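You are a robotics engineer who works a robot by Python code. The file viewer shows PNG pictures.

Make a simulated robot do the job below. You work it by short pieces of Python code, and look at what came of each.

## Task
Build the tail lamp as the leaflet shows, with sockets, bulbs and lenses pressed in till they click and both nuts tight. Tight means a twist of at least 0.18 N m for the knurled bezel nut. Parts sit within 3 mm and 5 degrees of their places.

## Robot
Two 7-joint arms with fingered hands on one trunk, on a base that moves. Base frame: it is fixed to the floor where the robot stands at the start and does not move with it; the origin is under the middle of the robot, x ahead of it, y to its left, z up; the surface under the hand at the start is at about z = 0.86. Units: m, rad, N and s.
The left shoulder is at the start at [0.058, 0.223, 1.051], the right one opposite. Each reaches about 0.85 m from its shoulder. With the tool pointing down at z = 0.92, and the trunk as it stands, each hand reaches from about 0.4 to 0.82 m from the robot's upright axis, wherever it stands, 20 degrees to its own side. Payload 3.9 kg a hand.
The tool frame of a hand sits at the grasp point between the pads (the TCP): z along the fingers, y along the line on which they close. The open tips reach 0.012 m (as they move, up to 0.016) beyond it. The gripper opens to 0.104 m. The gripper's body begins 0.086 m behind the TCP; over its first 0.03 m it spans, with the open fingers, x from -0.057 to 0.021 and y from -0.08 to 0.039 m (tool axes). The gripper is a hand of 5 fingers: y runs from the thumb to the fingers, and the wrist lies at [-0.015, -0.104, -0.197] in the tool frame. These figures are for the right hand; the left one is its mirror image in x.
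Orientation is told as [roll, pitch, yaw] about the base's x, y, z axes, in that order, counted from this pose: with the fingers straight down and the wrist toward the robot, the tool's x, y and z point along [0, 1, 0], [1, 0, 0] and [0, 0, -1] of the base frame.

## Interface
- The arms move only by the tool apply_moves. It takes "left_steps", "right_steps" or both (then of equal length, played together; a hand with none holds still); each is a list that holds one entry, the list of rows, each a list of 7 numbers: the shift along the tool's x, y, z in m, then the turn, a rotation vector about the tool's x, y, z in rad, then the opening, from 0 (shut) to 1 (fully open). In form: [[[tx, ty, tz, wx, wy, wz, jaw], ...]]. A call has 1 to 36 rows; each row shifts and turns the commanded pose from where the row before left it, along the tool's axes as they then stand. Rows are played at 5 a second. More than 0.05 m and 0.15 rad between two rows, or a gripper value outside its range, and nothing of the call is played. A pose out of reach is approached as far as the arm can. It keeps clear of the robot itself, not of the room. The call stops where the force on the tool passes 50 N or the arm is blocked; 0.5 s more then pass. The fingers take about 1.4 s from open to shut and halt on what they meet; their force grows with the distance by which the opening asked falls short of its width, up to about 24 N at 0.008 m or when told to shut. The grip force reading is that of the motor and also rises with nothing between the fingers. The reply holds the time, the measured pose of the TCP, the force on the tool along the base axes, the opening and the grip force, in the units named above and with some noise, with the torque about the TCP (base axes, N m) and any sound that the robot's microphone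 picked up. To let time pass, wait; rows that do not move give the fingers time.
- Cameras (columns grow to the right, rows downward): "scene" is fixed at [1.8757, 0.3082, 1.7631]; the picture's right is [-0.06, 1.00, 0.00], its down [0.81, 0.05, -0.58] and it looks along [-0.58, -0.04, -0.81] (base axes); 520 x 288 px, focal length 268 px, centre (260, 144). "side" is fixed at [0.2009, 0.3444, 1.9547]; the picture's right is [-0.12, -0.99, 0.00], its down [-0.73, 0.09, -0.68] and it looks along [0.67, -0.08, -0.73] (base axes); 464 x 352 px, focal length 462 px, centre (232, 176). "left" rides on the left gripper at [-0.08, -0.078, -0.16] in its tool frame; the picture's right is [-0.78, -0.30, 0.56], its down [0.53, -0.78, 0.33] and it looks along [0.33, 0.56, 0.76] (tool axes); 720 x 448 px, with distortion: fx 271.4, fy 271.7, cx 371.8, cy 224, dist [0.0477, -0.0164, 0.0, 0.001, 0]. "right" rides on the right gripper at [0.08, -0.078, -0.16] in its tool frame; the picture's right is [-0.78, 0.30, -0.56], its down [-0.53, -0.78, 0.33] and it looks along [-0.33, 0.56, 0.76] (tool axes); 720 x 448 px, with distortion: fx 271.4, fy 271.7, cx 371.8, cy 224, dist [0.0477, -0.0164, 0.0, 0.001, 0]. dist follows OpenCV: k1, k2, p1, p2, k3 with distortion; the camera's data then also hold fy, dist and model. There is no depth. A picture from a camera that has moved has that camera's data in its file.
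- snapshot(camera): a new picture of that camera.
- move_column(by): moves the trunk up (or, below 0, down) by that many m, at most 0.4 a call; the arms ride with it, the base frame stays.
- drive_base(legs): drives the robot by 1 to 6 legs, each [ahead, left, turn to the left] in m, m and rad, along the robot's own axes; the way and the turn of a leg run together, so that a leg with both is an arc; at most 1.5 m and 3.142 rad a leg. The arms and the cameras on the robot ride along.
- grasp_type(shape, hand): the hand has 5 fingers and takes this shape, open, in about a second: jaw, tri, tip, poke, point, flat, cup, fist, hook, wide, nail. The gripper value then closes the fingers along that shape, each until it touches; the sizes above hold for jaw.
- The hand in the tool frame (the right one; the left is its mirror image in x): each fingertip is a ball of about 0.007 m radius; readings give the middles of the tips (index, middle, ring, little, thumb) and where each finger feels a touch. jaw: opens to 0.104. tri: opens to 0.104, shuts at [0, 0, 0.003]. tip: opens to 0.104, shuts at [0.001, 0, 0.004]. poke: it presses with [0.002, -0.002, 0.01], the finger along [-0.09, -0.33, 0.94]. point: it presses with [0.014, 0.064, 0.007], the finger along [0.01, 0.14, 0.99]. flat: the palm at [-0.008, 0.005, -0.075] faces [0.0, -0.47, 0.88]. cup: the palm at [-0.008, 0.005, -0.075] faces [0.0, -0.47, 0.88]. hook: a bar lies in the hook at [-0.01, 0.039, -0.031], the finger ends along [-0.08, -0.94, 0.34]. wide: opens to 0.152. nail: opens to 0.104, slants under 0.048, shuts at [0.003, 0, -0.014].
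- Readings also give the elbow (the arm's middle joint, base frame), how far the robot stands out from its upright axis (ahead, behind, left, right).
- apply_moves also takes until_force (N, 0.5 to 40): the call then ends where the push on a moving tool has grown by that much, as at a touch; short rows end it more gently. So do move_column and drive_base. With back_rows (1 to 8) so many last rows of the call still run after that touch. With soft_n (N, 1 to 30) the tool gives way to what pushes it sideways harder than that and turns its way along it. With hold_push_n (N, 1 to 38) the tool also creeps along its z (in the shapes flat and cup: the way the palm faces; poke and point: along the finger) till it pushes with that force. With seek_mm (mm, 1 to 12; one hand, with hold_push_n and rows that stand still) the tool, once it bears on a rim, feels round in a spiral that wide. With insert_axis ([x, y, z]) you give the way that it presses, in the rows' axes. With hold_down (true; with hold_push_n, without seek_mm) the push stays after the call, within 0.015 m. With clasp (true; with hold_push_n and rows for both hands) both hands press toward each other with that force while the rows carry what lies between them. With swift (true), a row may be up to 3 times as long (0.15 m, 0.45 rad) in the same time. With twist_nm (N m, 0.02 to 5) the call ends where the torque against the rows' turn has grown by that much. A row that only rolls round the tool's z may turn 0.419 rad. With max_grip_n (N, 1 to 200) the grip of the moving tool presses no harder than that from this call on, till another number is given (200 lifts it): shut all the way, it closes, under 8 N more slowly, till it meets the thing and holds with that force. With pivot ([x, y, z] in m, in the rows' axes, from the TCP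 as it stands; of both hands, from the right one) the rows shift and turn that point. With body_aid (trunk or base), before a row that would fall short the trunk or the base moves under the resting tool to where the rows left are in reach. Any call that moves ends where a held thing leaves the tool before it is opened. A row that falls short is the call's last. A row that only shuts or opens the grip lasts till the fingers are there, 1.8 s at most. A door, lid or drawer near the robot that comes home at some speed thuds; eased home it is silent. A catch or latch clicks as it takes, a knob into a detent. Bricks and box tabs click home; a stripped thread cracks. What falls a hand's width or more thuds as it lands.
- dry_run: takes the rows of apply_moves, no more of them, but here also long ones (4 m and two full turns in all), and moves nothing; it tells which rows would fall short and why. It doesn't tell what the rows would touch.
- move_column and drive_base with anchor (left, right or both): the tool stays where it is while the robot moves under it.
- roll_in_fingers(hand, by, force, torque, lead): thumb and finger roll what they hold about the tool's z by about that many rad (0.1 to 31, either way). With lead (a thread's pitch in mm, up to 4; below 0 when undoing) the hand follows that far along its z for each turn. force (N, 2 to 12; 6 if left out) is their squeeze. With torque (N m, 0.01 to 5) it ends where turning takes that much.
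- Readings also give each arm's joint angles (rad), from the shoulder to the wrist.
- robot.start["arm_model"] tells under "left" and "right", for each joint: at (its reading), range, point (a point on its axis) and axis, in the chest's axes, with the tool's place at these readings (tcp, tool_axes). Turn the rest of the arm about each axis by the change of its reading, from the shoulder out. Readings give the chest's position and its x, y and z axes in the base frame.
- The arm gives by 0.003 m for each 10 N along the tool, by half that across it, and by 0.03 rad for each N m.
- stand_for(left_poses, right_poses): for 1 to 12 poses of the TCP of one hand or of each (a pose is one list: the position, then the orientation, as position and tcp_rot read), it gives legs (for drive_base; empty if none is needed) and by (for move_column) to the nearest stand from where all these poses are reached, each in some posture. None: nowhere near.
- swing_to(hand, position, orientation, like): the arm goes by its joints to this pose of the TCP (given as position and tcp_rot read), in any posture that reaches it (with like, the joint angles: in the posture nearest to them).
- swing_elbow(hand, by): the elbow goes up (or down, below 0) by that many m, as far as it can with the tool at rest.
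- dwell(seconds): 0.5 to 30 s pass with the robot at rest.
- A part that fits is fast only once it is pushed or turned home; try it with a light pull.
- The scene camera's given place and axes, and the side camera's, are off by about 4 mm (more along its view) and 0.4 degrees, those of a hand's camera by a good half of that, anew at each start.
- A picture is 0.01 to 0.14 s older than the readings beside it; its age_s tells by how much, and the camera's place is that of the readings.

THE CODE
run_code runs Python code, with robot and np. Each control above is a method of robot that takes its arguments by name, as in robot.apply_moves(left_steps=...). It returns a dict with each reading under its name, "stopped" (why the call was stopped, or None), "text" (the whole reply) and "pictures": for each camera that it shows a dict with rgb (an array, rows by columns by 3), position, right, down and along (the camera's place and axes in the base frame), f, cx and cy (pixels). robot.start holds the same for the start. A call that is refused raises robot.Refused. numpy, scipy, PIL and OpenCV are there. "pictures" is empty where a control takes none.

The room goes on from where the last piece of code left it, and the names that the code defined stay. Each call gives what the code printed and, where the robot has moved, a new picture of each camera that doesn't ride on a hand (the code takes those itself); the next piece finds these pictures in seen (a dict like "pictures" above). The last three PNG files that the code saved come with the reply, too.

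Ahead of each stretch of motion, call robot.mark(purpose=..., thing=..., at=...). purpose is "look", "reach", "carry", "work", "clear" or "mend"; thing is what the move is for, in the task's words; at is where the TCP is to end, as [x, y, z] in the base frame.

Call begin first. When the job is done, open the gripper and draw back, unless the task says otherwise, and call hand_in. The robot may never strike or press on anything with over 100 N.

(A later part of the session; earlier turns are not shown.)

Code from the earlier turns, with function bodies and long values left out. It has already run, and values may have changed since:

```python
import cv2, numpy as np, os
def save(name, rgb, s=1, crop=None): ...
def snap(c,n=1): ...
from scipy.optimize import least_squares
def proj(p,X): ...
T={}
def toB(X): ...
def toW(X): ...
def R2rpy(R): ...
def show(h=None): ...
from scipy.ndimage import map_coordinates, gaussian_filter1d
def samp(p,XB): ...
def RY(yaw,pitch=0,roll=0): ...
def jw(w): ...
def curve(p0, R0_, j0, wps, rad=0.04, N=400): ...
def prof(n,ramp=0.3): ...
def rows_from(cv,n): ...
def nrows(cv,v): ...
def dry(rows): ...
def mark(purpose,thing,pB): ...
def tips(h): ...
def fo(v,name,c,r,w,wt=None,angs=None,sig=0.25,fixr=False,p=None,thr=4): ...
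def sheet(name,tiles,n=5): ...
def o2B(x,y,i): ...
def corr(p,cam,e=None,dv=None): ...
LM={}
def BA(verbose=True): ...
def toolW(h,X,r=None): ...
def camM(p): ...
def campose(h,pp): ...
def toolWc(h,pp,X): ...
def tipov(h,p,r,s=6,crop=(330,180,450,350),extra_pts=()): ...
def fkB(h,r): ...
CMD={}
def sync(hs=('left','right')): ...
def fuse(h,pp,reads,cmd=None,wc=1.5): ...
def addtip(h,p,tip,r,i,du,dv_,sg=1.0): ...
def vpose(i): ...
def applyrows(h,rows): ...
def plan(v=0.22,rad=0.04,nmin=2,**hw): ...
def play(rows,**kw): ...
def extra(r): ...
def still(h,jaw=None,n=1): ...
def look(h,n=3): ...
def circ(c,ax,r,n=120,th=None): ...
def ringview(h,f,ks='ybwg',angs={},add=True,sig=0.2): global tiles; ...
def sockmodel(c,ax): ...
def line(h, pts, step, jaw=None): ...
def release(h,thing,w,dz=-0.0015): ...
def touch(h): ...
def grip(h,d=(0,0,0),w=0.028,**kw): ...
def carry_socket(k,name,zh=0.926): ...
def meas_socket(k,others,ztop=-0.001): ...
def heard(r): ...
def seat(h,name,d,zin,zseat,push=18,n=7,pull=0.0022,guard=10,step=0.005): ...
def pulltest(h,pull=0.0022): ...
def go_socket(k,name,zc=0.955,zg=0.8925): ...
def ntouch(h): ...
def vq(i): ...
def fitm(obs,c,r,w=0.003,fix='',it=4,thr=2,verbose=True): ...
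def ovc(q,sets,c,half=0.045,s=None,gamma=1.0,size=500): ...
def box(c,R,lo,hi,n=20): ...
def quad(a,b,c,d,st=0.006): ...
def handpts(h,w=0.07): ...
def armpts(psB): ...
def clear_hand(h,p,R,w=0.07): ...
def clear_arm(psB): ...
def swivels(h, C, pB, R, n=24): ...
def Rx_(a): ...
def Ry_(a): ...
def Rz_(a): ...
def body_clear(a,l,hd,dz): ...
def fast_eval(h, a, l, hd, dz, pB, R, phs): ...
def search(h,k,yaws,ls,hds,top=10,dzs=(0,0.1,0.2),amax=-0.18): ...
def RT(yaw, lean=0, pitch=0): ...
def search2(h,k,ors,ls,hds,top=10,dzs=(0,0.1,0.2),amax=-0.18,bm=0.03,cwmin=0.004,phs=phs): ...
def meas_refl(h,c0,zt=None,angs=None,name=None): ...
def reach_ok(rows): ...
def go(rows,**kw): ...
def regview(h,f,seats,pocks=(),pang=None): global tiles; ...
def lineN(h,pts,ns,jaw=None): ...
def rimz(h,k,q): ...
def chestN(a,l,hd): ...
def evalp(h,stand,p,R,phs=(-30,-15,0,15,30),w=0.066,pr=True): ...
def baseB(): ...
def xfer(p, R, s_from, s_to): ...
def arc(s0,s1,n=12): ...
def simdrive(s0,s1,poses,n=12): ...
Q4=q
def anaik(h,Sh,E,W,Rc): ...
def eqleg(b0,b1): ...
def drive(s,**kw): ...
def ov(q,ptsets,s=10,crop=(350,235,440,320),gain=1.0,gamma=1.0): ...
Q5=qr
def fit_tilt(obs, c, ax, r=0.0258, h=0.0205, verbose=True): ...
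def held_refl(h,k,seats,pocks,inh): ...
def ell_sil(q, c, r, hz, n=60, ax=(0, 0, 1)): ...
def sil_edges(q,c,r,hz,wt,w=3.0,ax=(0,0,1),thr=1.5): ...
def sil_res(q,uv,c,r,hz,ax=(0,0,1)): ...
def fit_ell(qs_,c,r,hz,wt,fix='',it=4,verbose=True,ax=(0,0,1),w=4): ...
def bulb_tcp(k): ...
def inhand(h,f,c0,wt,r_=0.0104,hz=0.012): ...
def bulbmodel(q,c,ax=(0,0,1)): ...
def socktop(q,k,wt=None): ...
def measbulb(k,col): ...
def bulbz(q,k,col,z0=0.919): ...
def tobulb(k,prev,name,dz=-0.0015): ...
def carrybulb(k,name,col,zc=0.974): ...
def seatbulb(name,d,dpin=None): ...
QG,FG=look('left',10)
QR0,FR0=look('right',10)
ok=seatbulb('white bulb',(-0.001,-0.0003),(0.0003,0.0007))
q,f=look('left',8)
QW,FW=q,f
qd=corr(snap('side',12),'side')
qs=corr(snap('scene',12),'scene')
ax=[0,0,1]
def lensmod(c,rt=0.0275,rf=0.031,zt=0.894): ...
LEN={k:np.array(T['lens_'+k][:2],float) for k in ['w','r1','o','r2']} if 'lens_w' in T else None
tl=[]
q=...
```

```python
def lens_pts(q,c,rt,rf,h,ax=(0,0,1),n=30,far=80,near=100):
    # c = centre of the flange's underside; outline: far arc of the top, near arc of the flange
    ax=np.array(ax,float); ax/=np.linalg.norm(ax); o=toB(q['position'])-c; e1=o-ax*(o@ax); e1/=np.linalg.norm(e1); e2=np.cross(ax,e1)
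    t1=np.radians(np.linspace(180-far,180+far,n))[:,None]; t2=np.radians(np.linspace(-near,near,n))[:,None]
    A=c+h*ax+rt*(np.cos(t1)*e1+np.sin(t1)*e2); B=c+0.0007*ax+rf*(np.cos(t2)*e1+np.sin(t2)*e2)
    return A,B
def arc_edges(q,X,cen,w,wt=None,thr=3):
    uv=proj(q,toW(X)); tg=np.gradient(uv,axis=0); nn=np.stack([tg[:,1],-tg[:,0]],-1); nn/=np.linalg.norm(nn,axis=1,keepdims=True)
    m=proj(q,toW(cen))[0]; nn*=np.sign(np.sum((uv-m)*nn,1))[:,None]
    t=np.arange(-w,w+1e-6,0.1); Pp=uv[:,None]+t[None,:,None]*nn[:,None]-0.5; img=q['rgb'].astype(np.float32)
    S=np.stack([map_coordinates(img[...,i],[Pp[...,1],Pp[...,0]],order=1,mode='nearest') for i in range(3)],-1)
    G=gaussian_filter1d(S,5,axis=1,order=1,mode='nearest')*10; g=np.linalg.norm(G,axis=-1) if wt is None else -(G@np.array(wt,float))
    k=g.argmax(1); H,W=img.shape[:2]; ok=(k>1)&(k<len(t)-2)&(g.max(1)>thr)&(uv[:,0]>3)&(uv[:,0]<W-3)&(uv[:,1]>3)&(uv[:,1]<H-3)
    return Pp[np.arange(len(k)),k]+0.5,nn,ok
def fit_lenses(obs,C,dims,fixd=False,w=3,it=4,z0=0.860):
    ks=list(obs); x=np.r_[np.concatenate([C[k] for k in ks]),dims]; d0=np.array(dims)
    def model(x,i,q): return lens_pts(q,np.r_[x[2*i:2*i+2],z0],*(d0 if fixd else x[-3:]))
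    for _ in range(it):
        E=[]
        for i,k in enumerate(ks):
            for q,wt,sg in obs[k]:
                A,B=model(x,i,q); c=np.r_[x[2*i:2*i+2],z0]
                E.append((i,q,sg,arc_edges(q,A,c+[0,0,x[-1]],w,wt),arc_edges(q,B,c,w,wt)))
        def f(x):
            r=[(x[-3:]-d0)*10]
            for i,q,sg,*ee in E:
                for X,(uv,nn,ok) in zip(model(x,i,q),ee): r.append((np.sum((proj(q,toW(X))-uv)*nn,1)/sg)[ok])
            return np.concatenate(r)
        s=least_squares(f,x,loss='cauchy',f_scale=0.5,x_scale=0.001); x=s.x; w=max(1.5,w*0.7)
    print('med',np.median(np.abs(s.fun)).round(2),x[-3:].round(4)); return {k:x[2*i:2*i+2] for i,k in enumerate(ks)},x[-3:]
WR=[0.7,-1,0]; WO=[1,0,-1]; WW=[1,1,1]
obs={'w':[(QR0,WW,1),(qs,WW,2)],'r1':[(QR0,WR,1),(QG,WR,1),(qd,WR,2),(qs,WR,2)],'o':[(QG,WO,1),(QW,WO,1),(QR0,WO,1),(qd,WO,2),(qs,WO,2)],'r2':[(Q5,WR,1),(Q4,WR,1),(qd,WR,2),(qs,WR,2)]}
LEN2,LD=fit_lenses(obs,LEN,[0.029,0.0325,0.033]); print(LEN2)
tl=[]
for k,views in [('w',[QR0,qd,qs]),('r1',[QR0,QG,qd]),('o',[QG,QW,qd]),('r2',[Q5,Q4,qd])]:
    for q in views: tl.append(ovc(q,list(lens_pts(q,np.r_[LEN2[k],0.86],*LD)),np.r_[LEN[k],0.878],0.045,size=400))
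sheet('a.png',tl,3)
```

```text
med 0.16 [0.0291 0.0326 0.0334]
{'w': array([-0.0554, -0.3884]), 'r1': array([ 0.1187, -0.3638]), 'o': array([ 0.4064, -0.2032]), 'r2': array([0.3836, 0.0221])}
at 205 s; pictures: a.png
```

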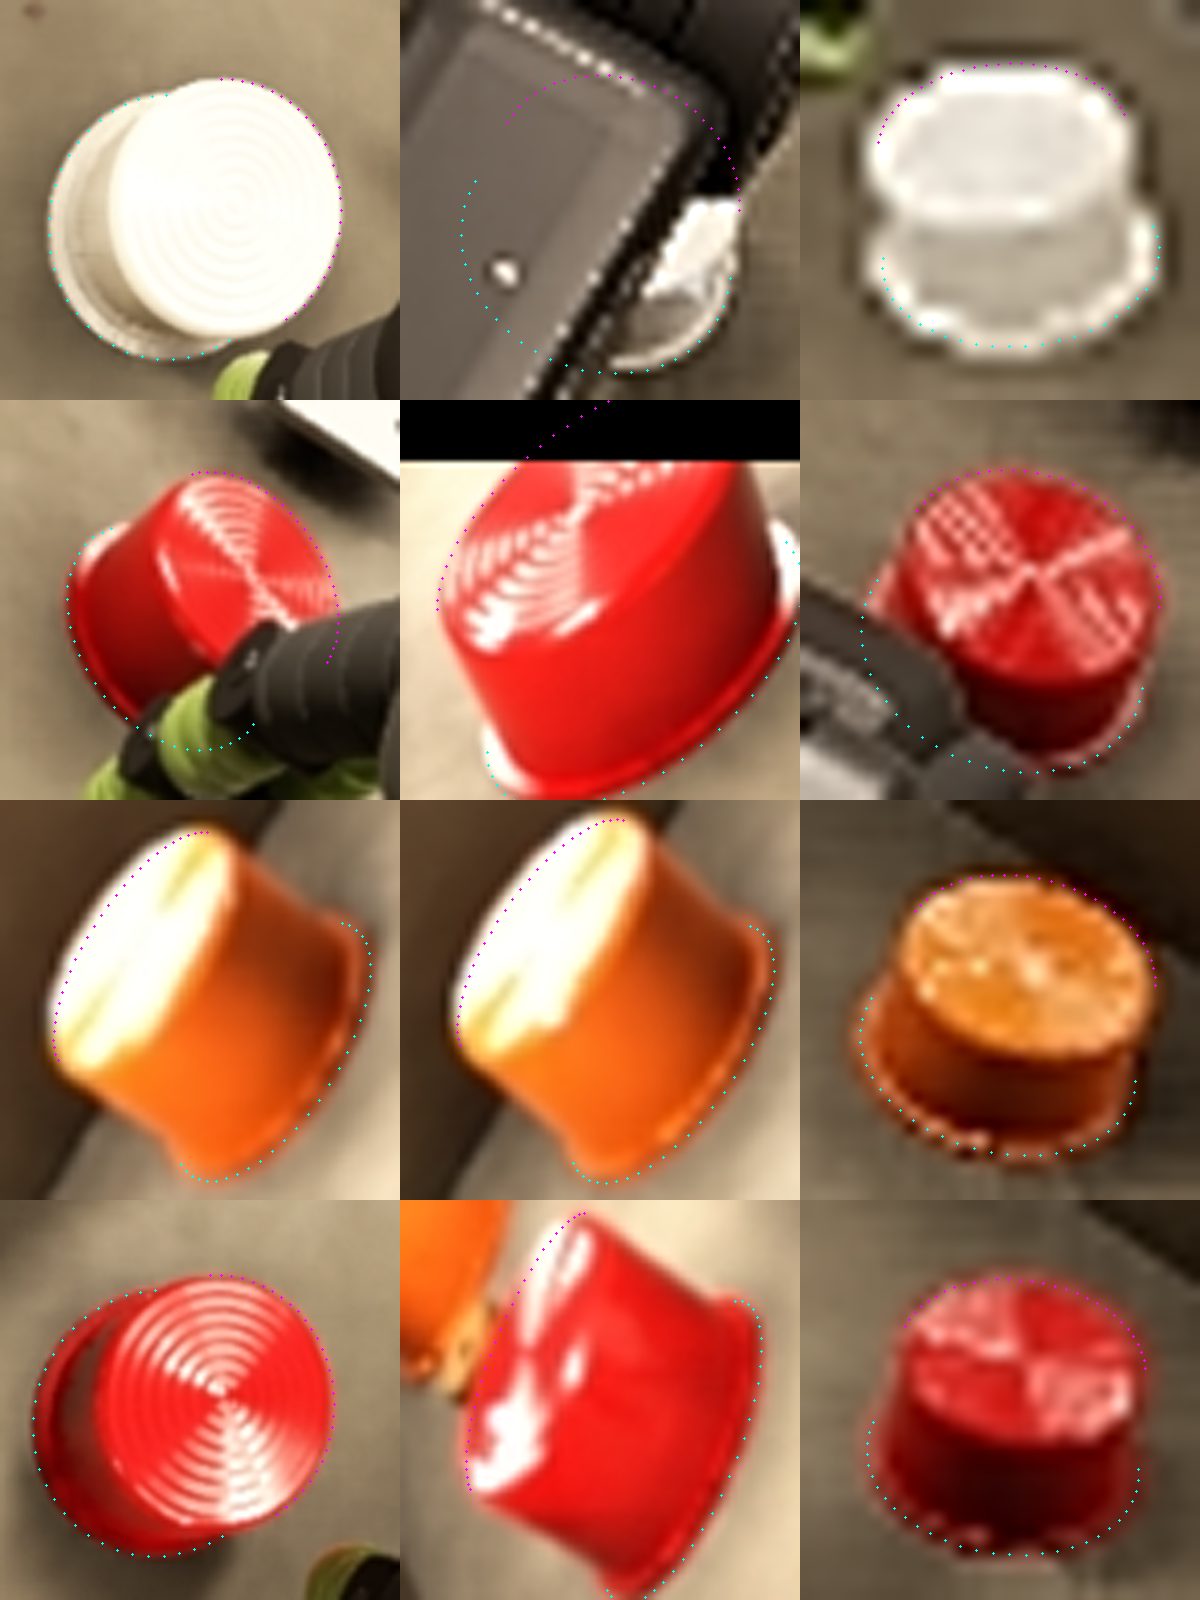

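```python
save('a.png',qs['rgb'],3,crop=(100,0,480,288)); save('b.png',qd['rgb'],3)
```

```text
at 205 s; pictures: a.png, b.png
```

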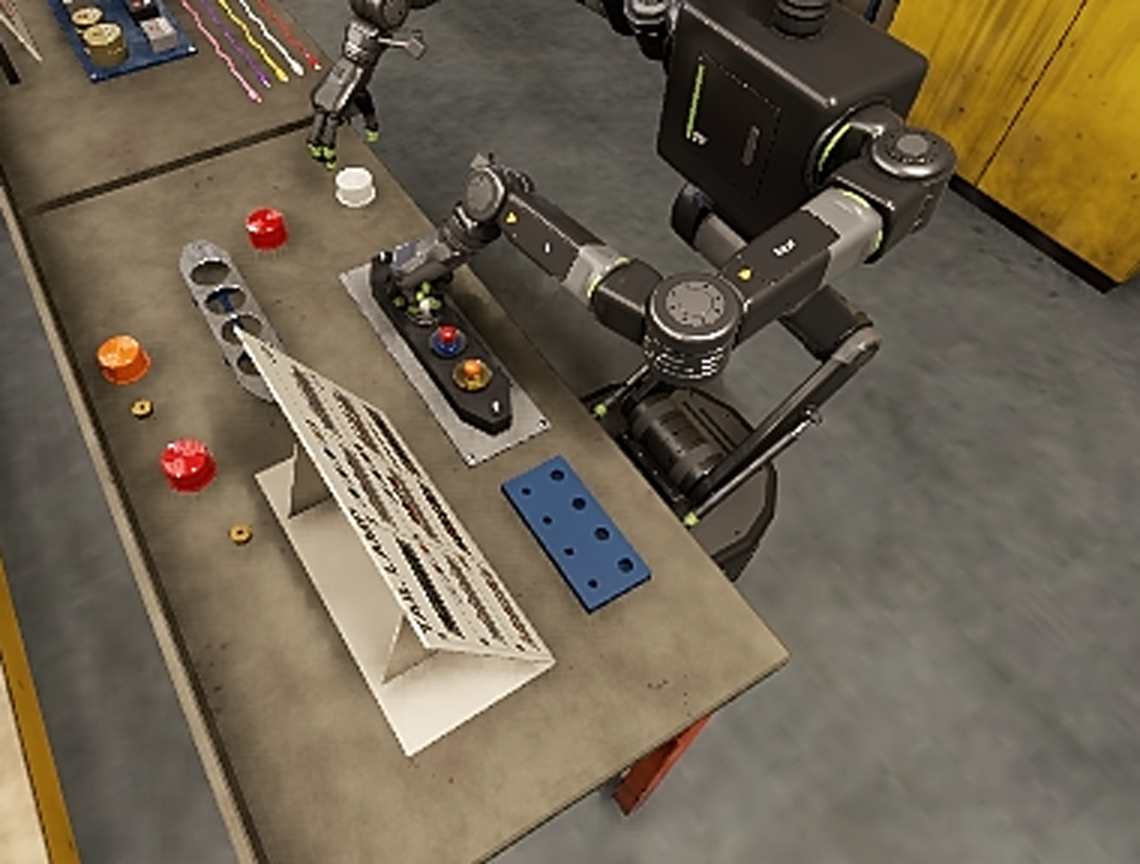

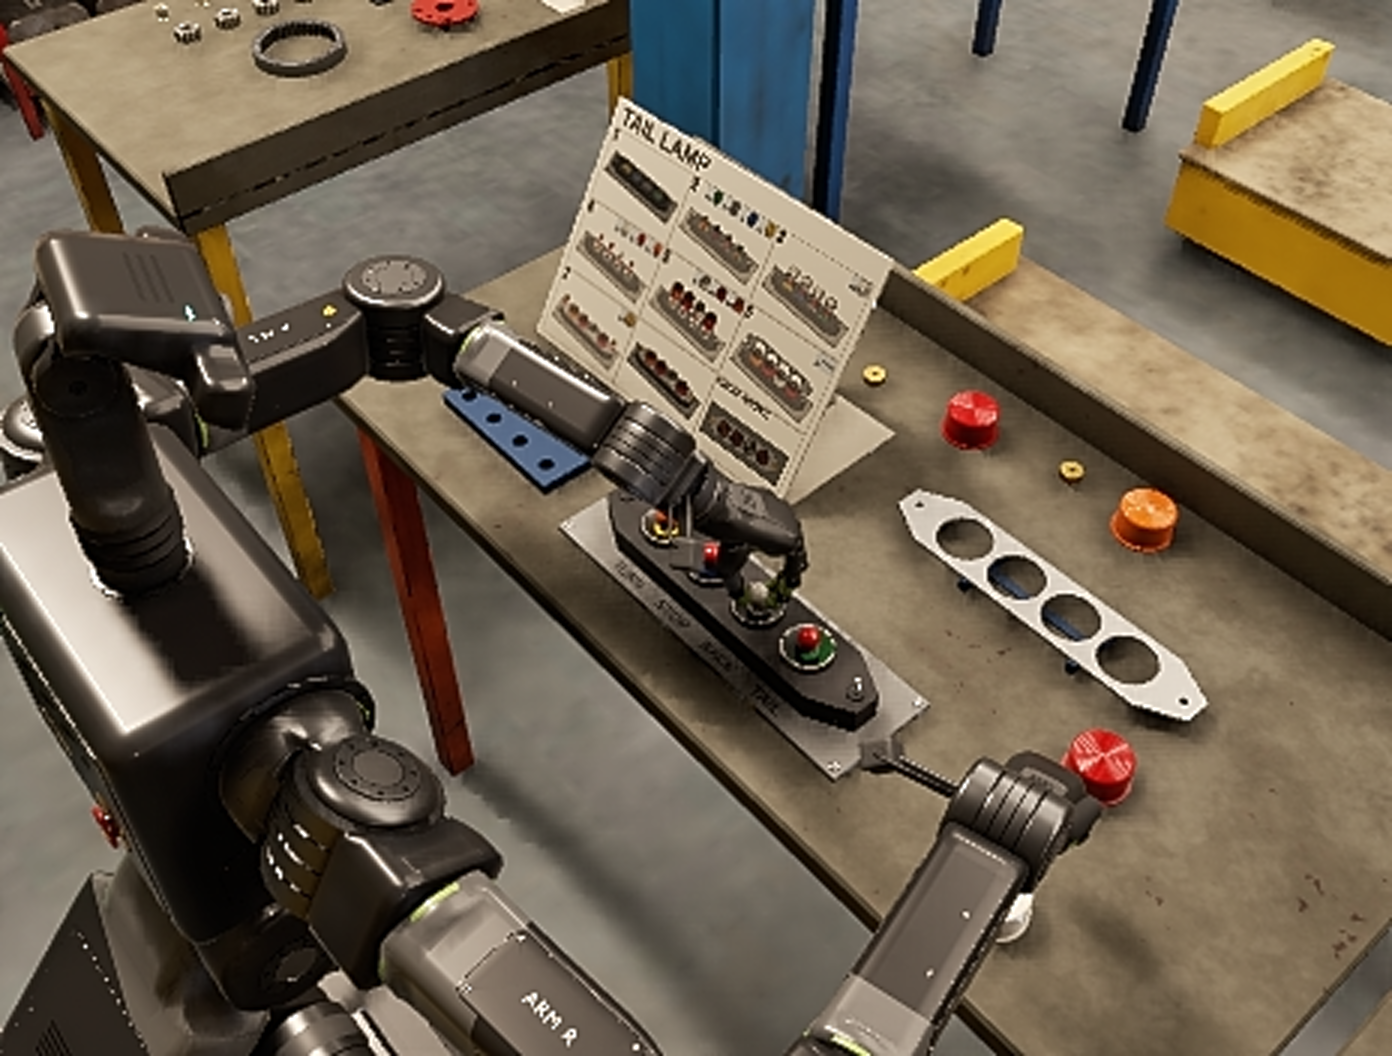

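```python
import time
def score(h,stand,p,R,phs=(-15,10)):
    sw=swivels(h,chestN(*stand),np.array(p),R,phs)
    if not sw: return -1
    s=[]
    for ph,q,m,ps in sw:
        m=min(m,q[3]-0.35)   # keep the elbow bent a little
        if m>0: m=min(m,clear_arm(ps)*8)
        s.append(m)
    return max(s)
def best(h,stand,p,yaws,cl=False):
    b=(-1,None)
    for y in yaws:
        s=score(h,stand,p,RY(y))
        if cl and s>b[0]: s=min(s,clear_hand(h,np.array(p),RY(y),0.075)[0]*12)
        if s>b[0]: b=(round(s,2),y)
    return b
t0=time.time(); res=[]
for a in (-0.32,-0.36,-0.40):
  for l in (-0.3,-0.22,-0.14,-0.06):
    for hd in (0,15,30,45):
        S=(a,l,hd); row={}
        for h in ('left','right'):
            row[h]=dict(o=best(h,S,(0.406,-0.203,0.886),range(-45,76,30)),y=best(h,S,(-0.003,0.104,0.926),range(-45,76,30)),
                        r2=best(h,S,(0.384,0.022,0.886),range(-15,76,30),True),b=best(h,S,(-0.004,0.034,0.926),range(-40,41,20)),
                        bz=best(h,S,(0.24,-0.207,0.88),[0]),bp=best(h,S,(-0.004,0,0.906),[0]))
        so=max(min(row[h]['o'][0],row[h]['y'][0]) for h in row); sr=max(min(row[h]['r2'][0],row[h]['b'][0]) for h in row); sb=max(min(row[h]['bz'][0],row[h]['bp'][0]) for h in row)
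        res.append((min(so,sr),so,sr,sb,S,row))
print(time.time()-t0)
res.sort(key=lambda x:-x[0])
for x in res[:12]: print(np.round(x[:4],2),x[4],{h:{k:(float(v[0]),v[1]) for k,v in x[5][h].items()} for h in x[5]})
```

```text
5.144086599349976
[0.34 0.58 0.34 0.12] (-0.32, -0.22, 45) {'left': {'o': (-1.0, None), 'y': (0.79, -45), 'r2': (-1.0, None), 'b': (0.71, -40), 'bz': (-0.38, 0), 'bp': (0.48, 0)}, 'right': {'o': (0.84, 45), 'y': (0.58, 45), 'r2': (0.46, 75), 'b': (0.34, 40), 'bz': (0.34, 0), 'bp': (0.12, 0)}}
[0.34 0.63 0.34 0.17] (-0.36, -0.22, 45) {'left': {'o': (-1.0, None), 'y': (0.79, -45), 'r2': (-1.0, None), 'b': (0.74, -40), 'bz': (-1.0, None), 'bp': (0.63, 0)}, 'right': {'o': (0.84, 45), 'y': (0.63, 45), 'r2': (0.34, 45), 'b': (0.38, 40), 'bz': (0.47, 0), 'bp': (0.17, 0)}}
[0.32 0.67 0.32 0.18] (-0.32, -0.3, 45) {'left': {'o': (-1.0, None), 'y': (0.79, -45), 'r2': (-1.0, None), 'b': (0.79, -40), 'bz': (-0.16, 0), 'bp': (0.56, 0)}, 'right': {'o': (0.82, 45), 'y': (0.67, 75), 'r2': (0.32, 45), 'b': (0.53, 40), 'bz': (0.49, 0), 'bp': (0.18, 0)}}
[0.3  0.49 0.3  0.15] (-0.32, -0.14, 30) {'left': {'o': (-1.0, None), 'y': (0.5, -45), 'r2': (-1.0, None), 'b': (0.4, -40), 'bz': (-0.24, 0), 'bp': (0.29, 0)}, 'right': {'o': (0.82, 45), 'y': (0.49, 75), 'r2': (0.34, 45), 'b': (0.3, 20), 'bz': (0.43, 0), 'bp': (0.15, 0)}}
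[0.24 0.57 0.24 0.21] (-0.36, -0.14, 30) {'left': {'o': (-1.0, None), 'y': (0.65, -45), 'r2': (-1.0, None), 'b': (0.55, -40), 'bz': (-1.0, None), 'bp': (0.43, 0)}, 'right': {'o': (0.8, 15), 'y': (0.57, 75), 'r2': (0.24, 45), 'b': (0.37, 20), 'bz': (0.57, 0), 'bp': (0.21, 0)}}
[0.23 0.44 0.23 0.19] (-0.4, -0.14, 45) {'left': {'o': (-1.0, None), 'y': (0.64, -15), 'r2': (-1.0, None), 'b': (0.52, -20), 'bz': (-1.0, None), 'bp': (0.41, 0)}, 'right': {'o': (0.84, 15), 'y': (0.44, 75), 'r2': (0.34, 45), 'b': (0.23, 20), 'bz': (0.53, 0), 'bp': (0.19, 0)}}
[0.22 0.43 0.22 0.21] (-0.32, -0.06, 15) {'left': {'o': (-1.0, None), 'y': (0.21, -45), 'r2': (-1.0, None), 'b': (0.21, 20), 'bz': (-0.17, 0), 'bp': (0.22, 0)}, 'right': {'o': (0.77, -15), 'y': (0.43, 75), 'r2': (0.34, 45), 'b': (0.22, 20), 'bz': (0.58, 0), 'bp': (0.21, 0)}}
[ 0.18  0.18  0.22 -0.05] (-0.32, -0.3, 0) {'left': {'o': (0.18, -15), 'y': (0.44, -45), 'r2': (0.36, 45), 'b': (0.22, -40), 'bz': (0.74, 0), 'bp': (-0.05, 0)}, 'right': {'o': (-1.0, None), 'y': (-0.28, 75), 'r2': (-1.0, None), 'b': (-0.11, 40), 'bz': (0.4, 0), 'bp': (-0.23, 0)}}
[0.18 0.35 0.18 0.13] (-0.36, -0.14, 45) {'left': {'o': (-1.0, None), 'y': (0.71, -45), 'r2': (-1.0, None), 'b': (0.62, -40), 'bz': (-1.0, None), 'bp': (0.48, 0)}, 'right': {'o': (0.84, 45), 'y': (0.35, 75), 'r2': (0.42, 75), 'b': (0.18, 20), 'bz': (0.38, 0), 'bp': (0.13, 0)}}
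[0.17 0.58 0.17 0.2 ] (-0.32, -0.22, 30) {'left': {'o': (-1.0, None), 'y': (0.63, -45), 'r2': (-1.0, None), 'b': (0.47, -40), 'bz': (0.02, 0), 'bp': (0.28, 0)}, 'right': {'o': (0.8, 15), 'y': (0.58, 75), 'r2': (0.17, 45), 'b': (0.53, 40), 'bz': (0.55, 0), 'bp': (0.2, 0)}}
[0.17 0.33 0.17 0.11] (-0.36, -0.06, 30) {'left': {'o': (-1.0, None), 'y': (0.58, -45), 'r2': (-1.0, None), 'b': (0.54, -40), 'bz': (-1.0, None), 'bp': (0.45, 0)}, 'right': {'o': (0.83, 15), 'y': (0.33, 15), 'r2': (0.34, 45), 'b': (0.17, 0), 'bz': (0.52, 0), 'bp': (0.11, 0)}}
[0.15 0.43 0.15 0.18] (-0.4, -0.06, 30) {'left': {'o': (-1.0, None), 'y': (0.75, -45), 'r2': (-1.0, None), 'b': (0.65, -40), 'bz': (-1.0, None), 'bp': (0.45, 0)}, 'right': {'o': (0.59, -15), 'y': (0.43, 75), 'r2': (0.15, 15), 'b': (0.25, 0), 'bz': (0.68, 0), 'bp': (0.18, 0)}}
at 205 s; pictures: none, as the robot has not moved
```

```python
def best2(h,stand,p,yaws,cl=False,w=0.075,phs=(-15,10)):
    b=(-1,None)
    for y in yaws:
        s=score(h,stand,p,RY(y),phs)
        if cl and s>b[0]: s=min(s,clear_hand(h,np.array(p),RY(y),w)[0]*12)
        if s>b[0]: b=(round(float(s),2),y)
    return b
t0=time.time(); res=[]
for a in (-0.31,-0.35,-0.39):
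  for l in (-0.3,-0.24,-0.18,-0.12):
    for hd in (35,45,55,65):
        S=(a,l,hd); h='right'
        row=dict(o=best2(h,S,(0.406,-0.203,0.886),range(-15,76,30)),y=best2(h,S,(-0.003,0.104,0.926),range(15,76,15)),
                 r2=best2(h,S,(0.384,0.022,0.886),range(30,91,15),True),b=best2(h,S,(-0.004,0.034,0.926),range(10,41,15)),
                 bz=best2(h,S,(0.24,-0.207,0.88),[0],phs=(-15,10,25)),bp=best2(h,S,(-0.004,0,0.906),[0],phs=(-15,10,25)),
                 n1=best2(h,S,(0.409,-0.102,0.875),range(0,91,30)),n2=best2(h,S,(0.36,0.152,0.875),range(80,131,10),True,0.04),
                 sL=best2(h,S,(-0.002,0.169,0.915),range(15,106,30)),sR=best2(h,S,(-0.005,-0.171,0.915),range(-30,151,30)))
        res.append((min(v[0] for k,v in row.items() if k!='sR'),S,row))
print(time.time()-t0)
res.sort(key=lambda x:-x[0])
for x in res[:14]: print(x[0],x[1],x[2])
```

```text
5.32116961479187
0.11 (-0.31, -0.24, 65) {'o': (0.71, 15), 'y': (0.37, 45), 'r2': (0.84, 75), 'b': (0.19, 25), 'bz': (0.12, 0), 'bp': (0.11, 0), 'n1': (0.75, 30), 'n2': (0.18, 90), 'sL': (0.67, 105), 'sR': (-0.03, 150)}
0.1 (-0.31, -0.18, 55) {'o': (0.72, -15), 'y': (0.3, 30), 'r2': (0.84, 75), 'b': (0.13, 25), 'bz': (0.14, 0), 'bp': (0.1, 0), 'n1': (0.75, 60), 'n2': (0.18, 90), 'sL': (0.6, 105), 'sR': (-0.02, 150)}
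0.08 (-0.31, -0.12, 45) {'o': (0.84, 45), 'y': (0.26, 30), 'r2': (0.83, 75), 'b': (0.1, 10), 'bz': (0.2, 0), 'bp': (0.08, 0), 'n1': (0.75, 60), 'n2': (0.18, 90), 'sL': (0.54, 105), 'sR': (0.03, 150)}
0.06 (-0.35, -0.18, 65) {'o': (0.69, -15), 'y': (0.24, 30), 'r2': (0.84, 75), 'b': (0.1, 10), 'bz': (0.2, 0), 'bp': (0.06, 0), 'n1': (0.75, 0), 'n2': (0.18, 90), 'sL': (0.52, 105), 'sR': (0.03, 150)}
0.04 (-0.31, -0.24, 55) {'o': (0.84, 75), 'y': (0.52, 45), 'r2': (0.73, 75), 'b': (0.27, 40), 'bz': (0.22, 0), 'bp': (0.24, 0), 'n1': (0.75, 60), 'n2': (0.04, 80), 'sL': (0.76, 105), 'sR': (0.08, 150)}
0.04 (-0.31, -0.18, 45) {'o': (0.84, 45), 'y': (0.42, 45), 'r2': (0.7, 60), 'b': (0.25, 25), 'bz': (0.25, 0), 'bp': (0.24, 0), 'n1': (0.75, 60), 'n2': (0.04, 80), 'sL': (0.76, 105), 'sR': (0.1, 150)}
0.04 (-0.35, -0.24, 65) {'o': (0.73, 75), 'y': (0.4, 45), 'r2': (0.7, 60), 'b': (0.22, 25), 'bz': (0.24, 0), 'bp': (0.23, 0), 'n1': (0.75, 60), 'n2': (0.04, 80), 'sL': (0.74, 105), 'sR': (0.09, 150)}
0.04 (-0.35, -0.18, 55) {'o': (0.79, -15), 'y': (0.37, 30), 'r2': (0.7, 60), 'b': (0.15, 25), 'bz': (0.27, 0), 'bp': (0.18, 0), 'n1': (0.75, 60), 'n2': (0.04, 80), 'sL': (0.68, 105), 'sR': (0.11, 150)}
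0.04 (-0.35, -0.12, 45) {'o': (0.84, 45), 'y': (0.3, 30), 'r2': (0.7, 60), 'b': (0.15, 10), 'bz': (0.33, 0), 'bp': (0.11, 0), 'n1': (0.75, 30), 'n2': (0.04, 80), 'sL': (0.62, 105), 'sR': (0.16, 150)}
0.04 (-0.39, -0.18, 65) {'o': (0.66, 15), 'y': (0.27, 30), 'r2': (0.7, 60), 'b': (0.12, 10), 'bz': (0.34, 0), 'bp': (0.08, 0), 'n1': (0.75, 30), 'n2': (0.04, 80), 'sL': (0.6, 105), 'sR': (0.16, 150)}
0.02 (-0.31, -0.18, 65) {'o': (0.67, -15), 'y': (0.22, 30), 'r2': (0.84, 75), 'b': (0.05, 10), 'bz': (0.07, 0), 'bp': (0.02, 0), 'n1': (0.68, 90), 'n2': (0.37, 100), 'sL': (0.45, 105), 'sR': (-0.1, 150)}
0.02 (-0.39, -0.12, 55) {'o': (0.84, -15), 'y': (0.26, 15), 'r2': (0.69, 60), 'b': (0.06, 10), 'bz': (0.39, 0), 'bp': (0.02, 0), 'n1': (0.75, 30), 'n2': (0.04, 80), 'sL': (0.56, 105), 'sR': (0.21, 150)}
-0.02 (-0.35, -0.12, 55) {'o': (0.74, 75), 'y': (0.19, 15), 'r2': (0.78, 75), 'b': (0.02, 10), 'bz': (0.25, 0), 'bp': (-0.02, 0), 'n1': (0.75, 60), 'n2': (0.18, 90), 'sL': (0.47, 105), 'sR': (0.07, 150)}
-0.03 (-0.31, -0.12, 55) {'o': (0.71, 15), 'y': (0.14, 30), 'r2': (0.84, 75), 'b': (0.01, 10), 'bz': (0.11, 0), 'bp': (-0.03, 0), 'n1': (0.75, 60), 'n2': (0.37, 100), 'sL': (0.39, 105), 'sR': (-0.06, 150)}
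at 205 s; pictures: none, as the robot has not moved
```

```python
LEN=LEN2
r=play({'left':release('left','white bulb',0.030,dz=-0.002)})
pl=CMD['left'][0].copy(); RL=RY(15)
t=np.r_[LEN['w']-(RL@[0,-0.0003,0])[:2],0.886]
mark('reach','white lens',t)
rows=plan(left=[(np.r_[pl[:2],0.985],None,jw(0.04)),((-0.07,0.31,1.0),RY(-25),None)],right=[(np.r_[t[:2],0.925],RL,None),(t,RL,None)],v=0.22,rad=0.035)
r=go(rows); show(); tips('right')
q,f=look('right',6)
C_,_=fit_lenses({'w':[(q,WW,1)]},LEN,LD,fixd=True); pT,RT_=campose('right',f); print(C_,RT_.T@(np.r_[C_['w'],0.882]-pT))
save('a.png',ovc(q,list(lens_pts(q,np.r_[C_['w'],0.86],*LD)),np.r_[C_['w'],0.88],0.06,size=700))
```

```text
cmd left [-0.0055 -0.038   0.9245] [  0.06   0.01 -30.01] cmd-read mm [-0.1 -0.9 -0.3] n 12 rms 0.93
cmd left [-0.0701  0.3105  0.9998] [ -0.06  -0.01 -25.01] cmd-read mm [-0.9  0.5 -1.3] n 12 rms 0.85
cmd right [-0.0538 -0.3878  0.8859] [-0.11 -0.34 14.91] cmd-read mm [-0.3  0.   0. ] n 12 rms 0.88
left p [-0.0692  0.31    1.0011] rpy [  0.1   0.2 -25.1] F [-0.1  0.4  1.3] M [ 0.02  0.01 -0.01] w 0.0405 gf 0.0 q [1.515, 1.257, -1.344, 2.187, 1.292, -1.138, 0.564] elb [-0.348  0.6    1.158]
right p [-0.0534 -0.3878  0.8859] rpy [-0.1 -0.2 14.7] F [-0.3 -1.2  0.1] M [ 0.    0.02 -0.01] w 0.0807 gf 0.0 q [0.955, 1.48, -1.121, 1.728, 1.51, -0.726, -0.049] elb [-0.448 -0.475  1.146]
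t 209.5 base [-0.499   0.0723] -0.9 chest z 1.1678 stopped None
right [[0.0093, 0.0473, 0.0042], [-0.0082, 0.0469, 0.0042], [-0.0253, -0.0065, -0.056], [-0.0363, -0.008, -0.0623], [0.0006, -0.0478, 0.0033]]
med 0.28 [0.0291 0.0326 0.0334]
{'w': array([-0.0547, -0.3882])} [-0.0004 -0.0009  0.0042]
at 209 s; pictures: scene, side, a.png
```

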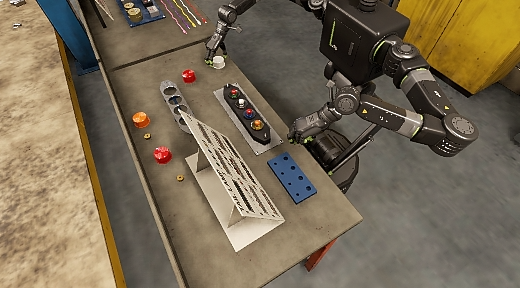

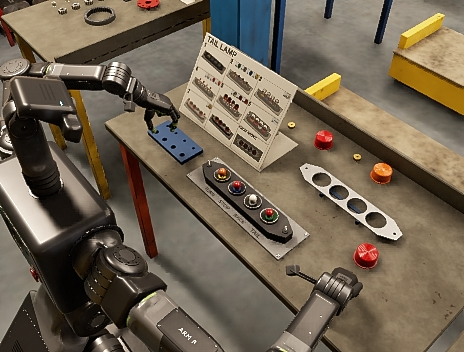

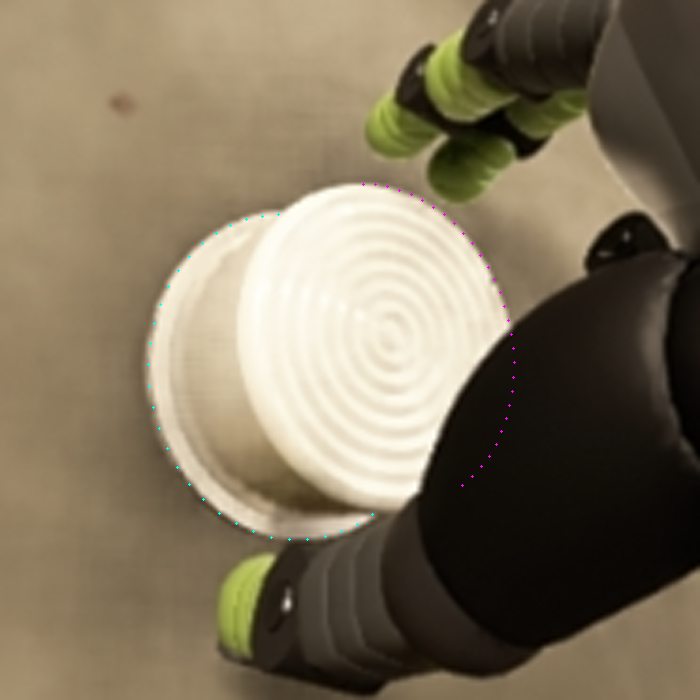

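```python
def held_lens(h,q,f,wt,c0=None,z0=None):
    pT,RT_=campose(h,f); c=pT+RT_@(LOFF if c0 is None else c0)
    C_,_=fit_lenses({'x':[(q,wt,1)]},{'x':c[:2]},LD,fixd=True,z0=c[2]); c=np.r_[C_['x'],c[2]]
    print('lens in hand',RT_.T@(c-pT)); return c
r=play({'right':still('right',0.0,2)},max_grip_n=20); show('right'); tips('right')
assert ntouch('right')>=3
q,f=look('right',6); C_,_=fit_lenses({'w':[(q,WW,1)]},LEN,LD,fixd=True); pT,RT_=campose('right',f); LOFF=RT_.T@(np.r_[C_['w'],0.86]-pT); print(LOFF)
p0=CMD['right'][0].copy(); tg=LM['ring_w']; hov=np.r_[tg[:2]-(RL@LOFF)[:2],0.964]
mark('carry','white lens',hov)
rows=plan(right=[(np.r_[p0[:2],0.982],RL,None),(np.r_[hov[:2],0.982],RL,None),(hov,RL,None)],v=0.2,rad=0.06)
P=p0.copy()
for x in rows['right']: P=P+RL@np.array(x[:3]); print(P.round(3),end=' ')
r=go(rows); show('right'); tips('right')
q,f=look('right',8); c=held_lens('right',q,f,WW)
save('a.png',ovc(q,list(lens_pts(q,c,*LD))+[circ(np.r_[LM['ring_'+k][:2],0.910],ax,0.026,60) for k in 'ybwg'],c+[0,0,0],0.11,size=1000))
```

```text
> left_mean force: [-0.26, -0.1, -0.03]
   > right_mean force: [-0.11, -0.16, 0.09]
   > right_touch: [[0.0072, 0.0249, 0.0041], [-0.0069, 0.0264, 0.0043], -, -, [-0.0017, -0.0306, 0.0037]]
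cmd right [-0.0539 -0.3878  0.886 ] [-0.1  -0.33 14.86] cmd-read mm [-2.1 -0.5  0. ] n 12 rms 0.89
right p [-0.0518 -0.3873  0.886 ] rpy [-0.1 -0.2 14.7] F [ 0.4  0.3 -0.2] M [0. 0. 0.] w 0.0466 gf 20.0 q [0.956, 1.478, -1.119, 1.728, 1.508, -0.728, -0.047] elb [-0.445 -0.479  1.145]
t 211.6 base [-0.499   0.0723] -0.9 chest z 1.1678 stopped None
right [[0.0085, 0.0286, 0.0039], [-0.0076, 0.0298, 0.0038], [-0.0249, -0.007, -0.0611], [-0.0358, -0.0084, -0.0667], [0.0001, -0.0347, 0.0029]]
med 0.32 [0.0291 0.0326 0.0334]
[-0.0008 -0.0017  0.0263]
[-0.054 -0.388  0.893] [-0.054 -0.388  0.914] [-0.053 -0.385  0.946] [-0.051 -0.37   0.97 ] [-0.047 -0.343  0.981] [-0.042 -0.307  0.982] [-0.036 -0.269  0.982] [-0.031 -0.231  0.982] [-0.025 -0.193  0.982] [-0.02  -0.155  0.982] [-0.014 -0.118  0.982] [-0.009 -0.08   0.982] [-0.004 -0.045  0.982] [-0.002 -0.035  0.971] [-0.002 -0.035  0.964]    > right_touch: [[0.0083, 0.0262, 0.004], [-0.0083, 0.0261, 0.004], -, -, [-0.0011, -0.0305, 0.0035]]
cmd right [-0.0026 -0.0346  0.9637] [-0.02 -0.01 15.02] cmd-read mm [-1.3 -1.1 -0.2] n 12 rms 0.85
right p [-0.0013 -0.0335  0.9639] rpy [ 0.3  0.1 14.9] F [-0.1  0.8 -0.3] M [-0.03 -0.01  0.  ] w 0.0451 gf 20.2 q [1.281, 0.656, -1.164, 1.943, 0.883, -1.438, 0.892] elb [-0.229 -0.341  1.084]
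t 215.8 base [-0.499   0.0723] -0.9 chest z 1.1672 stopped None
right [[0.0099, 0.0298, 0.0042], [-0.009, 0.03, 0.0046], [-0.0247, -0.0041, -0.0664], [-0.0376, -0.005, -0.0712], [0.0001, -0.0347, 0.0029]]
med 0.28 [0.0291 0.0326 0.0334]
lens in hand [-0.0008 -0.0019  0.0263]
at 216 s; pictures: scene, side, a.png
```

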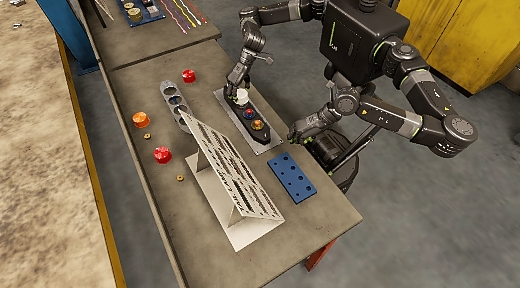

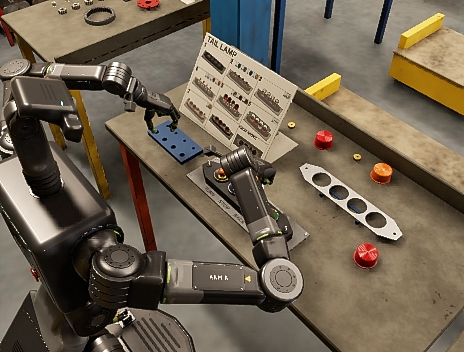

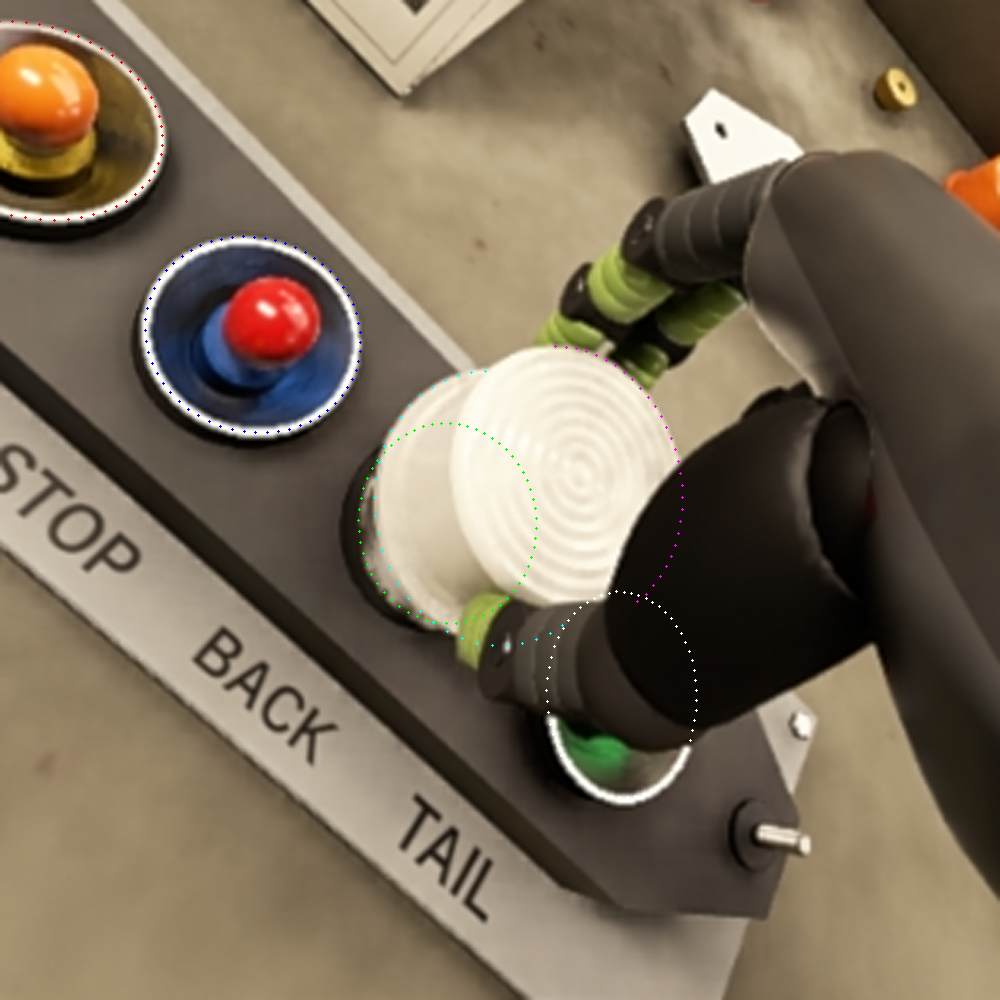

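```python
def ridge(q,c,r=0.0255,w=0.003,angs=None,thr=170):
    angs=np.radians(np.arange(0,360,5) if angs is None else np.array(angs)); rr=np.arange(r-w,r+w+1e-9,0.0001)
    X=np.zeros((len(angs),len(rr),3)); X[...,0]=c[0]+np.cos(angs)[:,None]*rr; X[...,1]=c[1]+np.sin(angs)[:,None]*rr; X[...,2]=c[2]
    S=samp(q,X).min(-1); mx=S.max(1); ok=(mx>thr)&(S[:,0]<0.7*mx)&(S[:,-1]<0.7*mx)
    Wt=np.clip(S-0.7*mx[:,None],0,None); rc=(Wt*rr).sum(1)/np.maximum(Wt.sum(1),1e-6)
    return np.stack([c[0]+np.cos(angs)*rc,c[1]+np.sin(angs)*rc],-1)[ok]
def rimfit(q,k,z=0.910,r=None):
    c=np.r_[LM['ring_'+k][:2],z]; rr=0.0255
    for i in range(2):
        X=ridge(q,c,rr)
        if len(X)<8: print(k,'few',len(X)); return None
        s=least_squares(lambda v:np.r_[(np.linalg.norm(X-v[:2],axis=1)-v[2])*1000,(v[2]-0.0255)*(1e4 if len(X)<50 else 1)],[*c[:2],rr],loss='cauchy',f_scale=0.2,x_scale=0.001); c[:2]=s.x[:2]; rr=s.x[2]
    print(k,len(X),'off',((c[:2]-LM['ring_'+k][:2])*1000).round(2),'r',round(rr,4),'med',np.median(np.abs(s.fun)).round(2)); return c
for k in 'ybwg': rimfit(q,k)
print('lens',c,(c[:2]-LM['ring_w'][:2])*1000)
# lens tilt and height from its full top circle and flange
def lens_pose(q,c,wt):
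    x=np.r_[c,0,0]; w=2.5
    def model(x):
        a_=np.r_[x[3:5],1]; a_/=np.linalg.norm(a_); return lens_pts(q,x[:3],*LD,ax=a_,n=40),a_
    for it in range(3):
        (A,B),a_=model(x); E=[arc_edges(q,A,x[:3]+a_*LD[2],w,wt),arc_edges(q,B,x[:3],w,wt)]
        s=least_squares(lambda v:np.concatenate([np.sum((proj(q,toW(X))-uv)*nn,1)[ok]/0.3 for X,(uv,nn,ok) in zip(model(v)[0],E)]+[[(v[2]-c[2])/0.0003],v[3:]/0.03]),x,loss='cauchy',f_scale=1.0,x_scale=[.001]*3+[.02]*2); x=s.x; w=1.5
    print('lens pose',x[:3],'tilt deg',np.degrees(x[3:]).round(1)); return x
x=lens_pose(q,c,WW)
```

```text
y 72 off [ 0.09 -0.63] r 0.0253 med 0.04
b 72 off [-0.8  -0.25] r 0.0253 med 0.06
w few 0
g 27 off [-0.46 -0.84] r 0.0255 med 0.05
lens [-0.0038 -0.0356  0.9375] [0.2285 0.3371]
lens pose [-0.0038 -0.0356  0.9385] tilt deg [-2.6  1.1]
at 216 s; pictures: none, as the robot has not moved
```

```python
p0=CMD['right'][0].copy(); xy=p0[:2]+[-0.0007,-0.0008]
mark('carry','white lens',[*xy,0.926])
r=go({'right':line('right',[np.r_[xy,0.944],np.r_[xy,0.9255]],[0.005,0.004])},until_force=5); show('right'); tips('right')
q,f=look('right',6); c=held_lens('right',q,f,WW); print(c)
save('a.png',ovc(q,list(lens_pts(q,c,*LD))+[circ(np.r_[LM['ring_'+k][:2],0.8995],ax,0.0326,60) for k in 'w'],c+[0,0,0.01],0.06,size=800))
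```

```text
> right_touch: [[0.0074, 0.0261, 0.0036], [-0.0086, 0.0261, 0.0044], -, -, [-0.0019, -0.0293, 0.0027]]
   > heard: snap
cmd right [-0.0034 -0.0353  0.9258] [ 0.   -0.   15.04] cmd-read mm [-0.3  0.8 -0.9] n 12 rms 0.88
right p [-0.0031 -0.0361  0.9267] rpy [ 0.2 -0.2 14.9] F [2.2 1.3 0.5] M [ 0.05 -0.09  0.05] w 0.0457 gf 19.6 q [1.206, 0.668, -1.192, 1.943, 0.806, -1.375, 0.902] elb [-0.237 -0.345  1.066]
t 218.0 base [-0.4989  0.0724] -0.9 chest z 1.1673 stopped None
right [[0.0099, 0.0298, 0.0042], [-0.009, 0.03, 0.0046], [-0.0247, -0.0041, -0.0664], [-0.0376, -0.005, -0.0712], [0.0001, -0.0347, 0.0029]]
med 0.19 [0.0291 0.0326 0.0334]
lens in hand [-0.001  -0.0014  0.0263]
[-0.0042 -0.0365  0.9001]
at 218 s; pictures: scene, side, a.png
```

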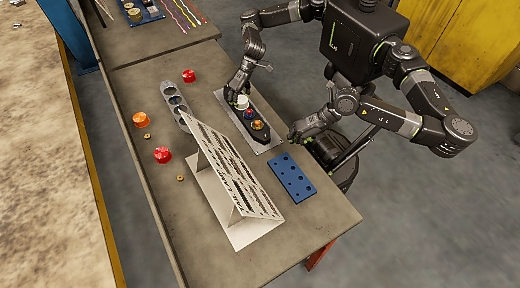

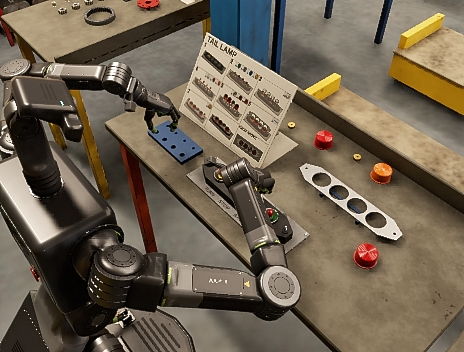

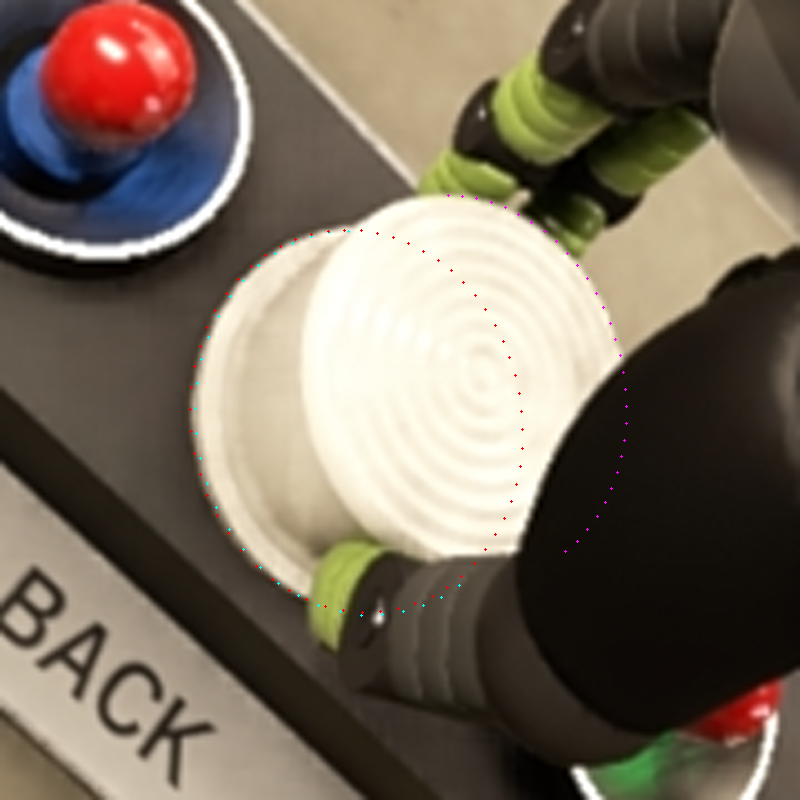

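```python
mark('work','white lens',[*xy,0.925])
r=play({'right':still('right',None,5)},hold_push_n=12); show('right')
ok=pulltest('right',0.003); print(ok)
```

```text
> left_mean force: [0.19, 0.01, -0.11]
   > right_mean force: [1.7, -1.7, 8.42]
   > right_touch: [[0.0075, 0.0257, 0.0032], [-0.0078, 0.0259, 0.0037], -, -, [-0.0008, -0.0301, 0.0026]]
cmd right [-0.0038 -0.036   0.9185] [ 0.    0.   15.03] cmd-read mm [-0.5 -1.6 -6.4] n 12 rms 0.88
right p [-0.0033 -0.0344  0.9249] rpy [ 0.2 -0.6 15. ] F [ 3.2  0.3 11.6] M [-0.01 -0.03  0.08] w 0.0455 gf 20.4 q [1.199, 0.67, -1.192, 1.943, 0.794, -1.365, 0.901] elb [-0.236 -0.344  1.061]
t 219.2 base [-0.499   0.0723] -0.9 chest z 1.1665 stopped None
   > left_mean force: [-0.12, 0.13, -0.32]
   > right_mean force: [5.27, -2.24, -3.32]
   > right_touch: [[0.0069, 0.027, 0.0042], [-0.0078, 0.0272, 0.0044], -, -, [-0.0009, -0.0302, 0.0037]]
cmd right [-0.0038 -0.036   0.9283] [-0.02  0.01 15.03] cmd-read mm [-0.9 -0.3  1.2] n 12 rms 0.88
right p [-0.0029 -0.0357  0.9271] rpy [ 0.2 -0.1 15. ] F [ 5.1  2.4 -4.5] M [ 0.02 -0.13  0.04] w 0.0455 gf 19.9 q [1.203, 0.67, -1.189, 1.946, 0.805, -1.375, 0.901] elb [-0.236 -0.341  1.063]
t 220.5 base [-0.4989  0.0724] -0.9 chest z 1.1675 stopped None
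pull -3.32
True
at 221 s; pictures: scene, side
```

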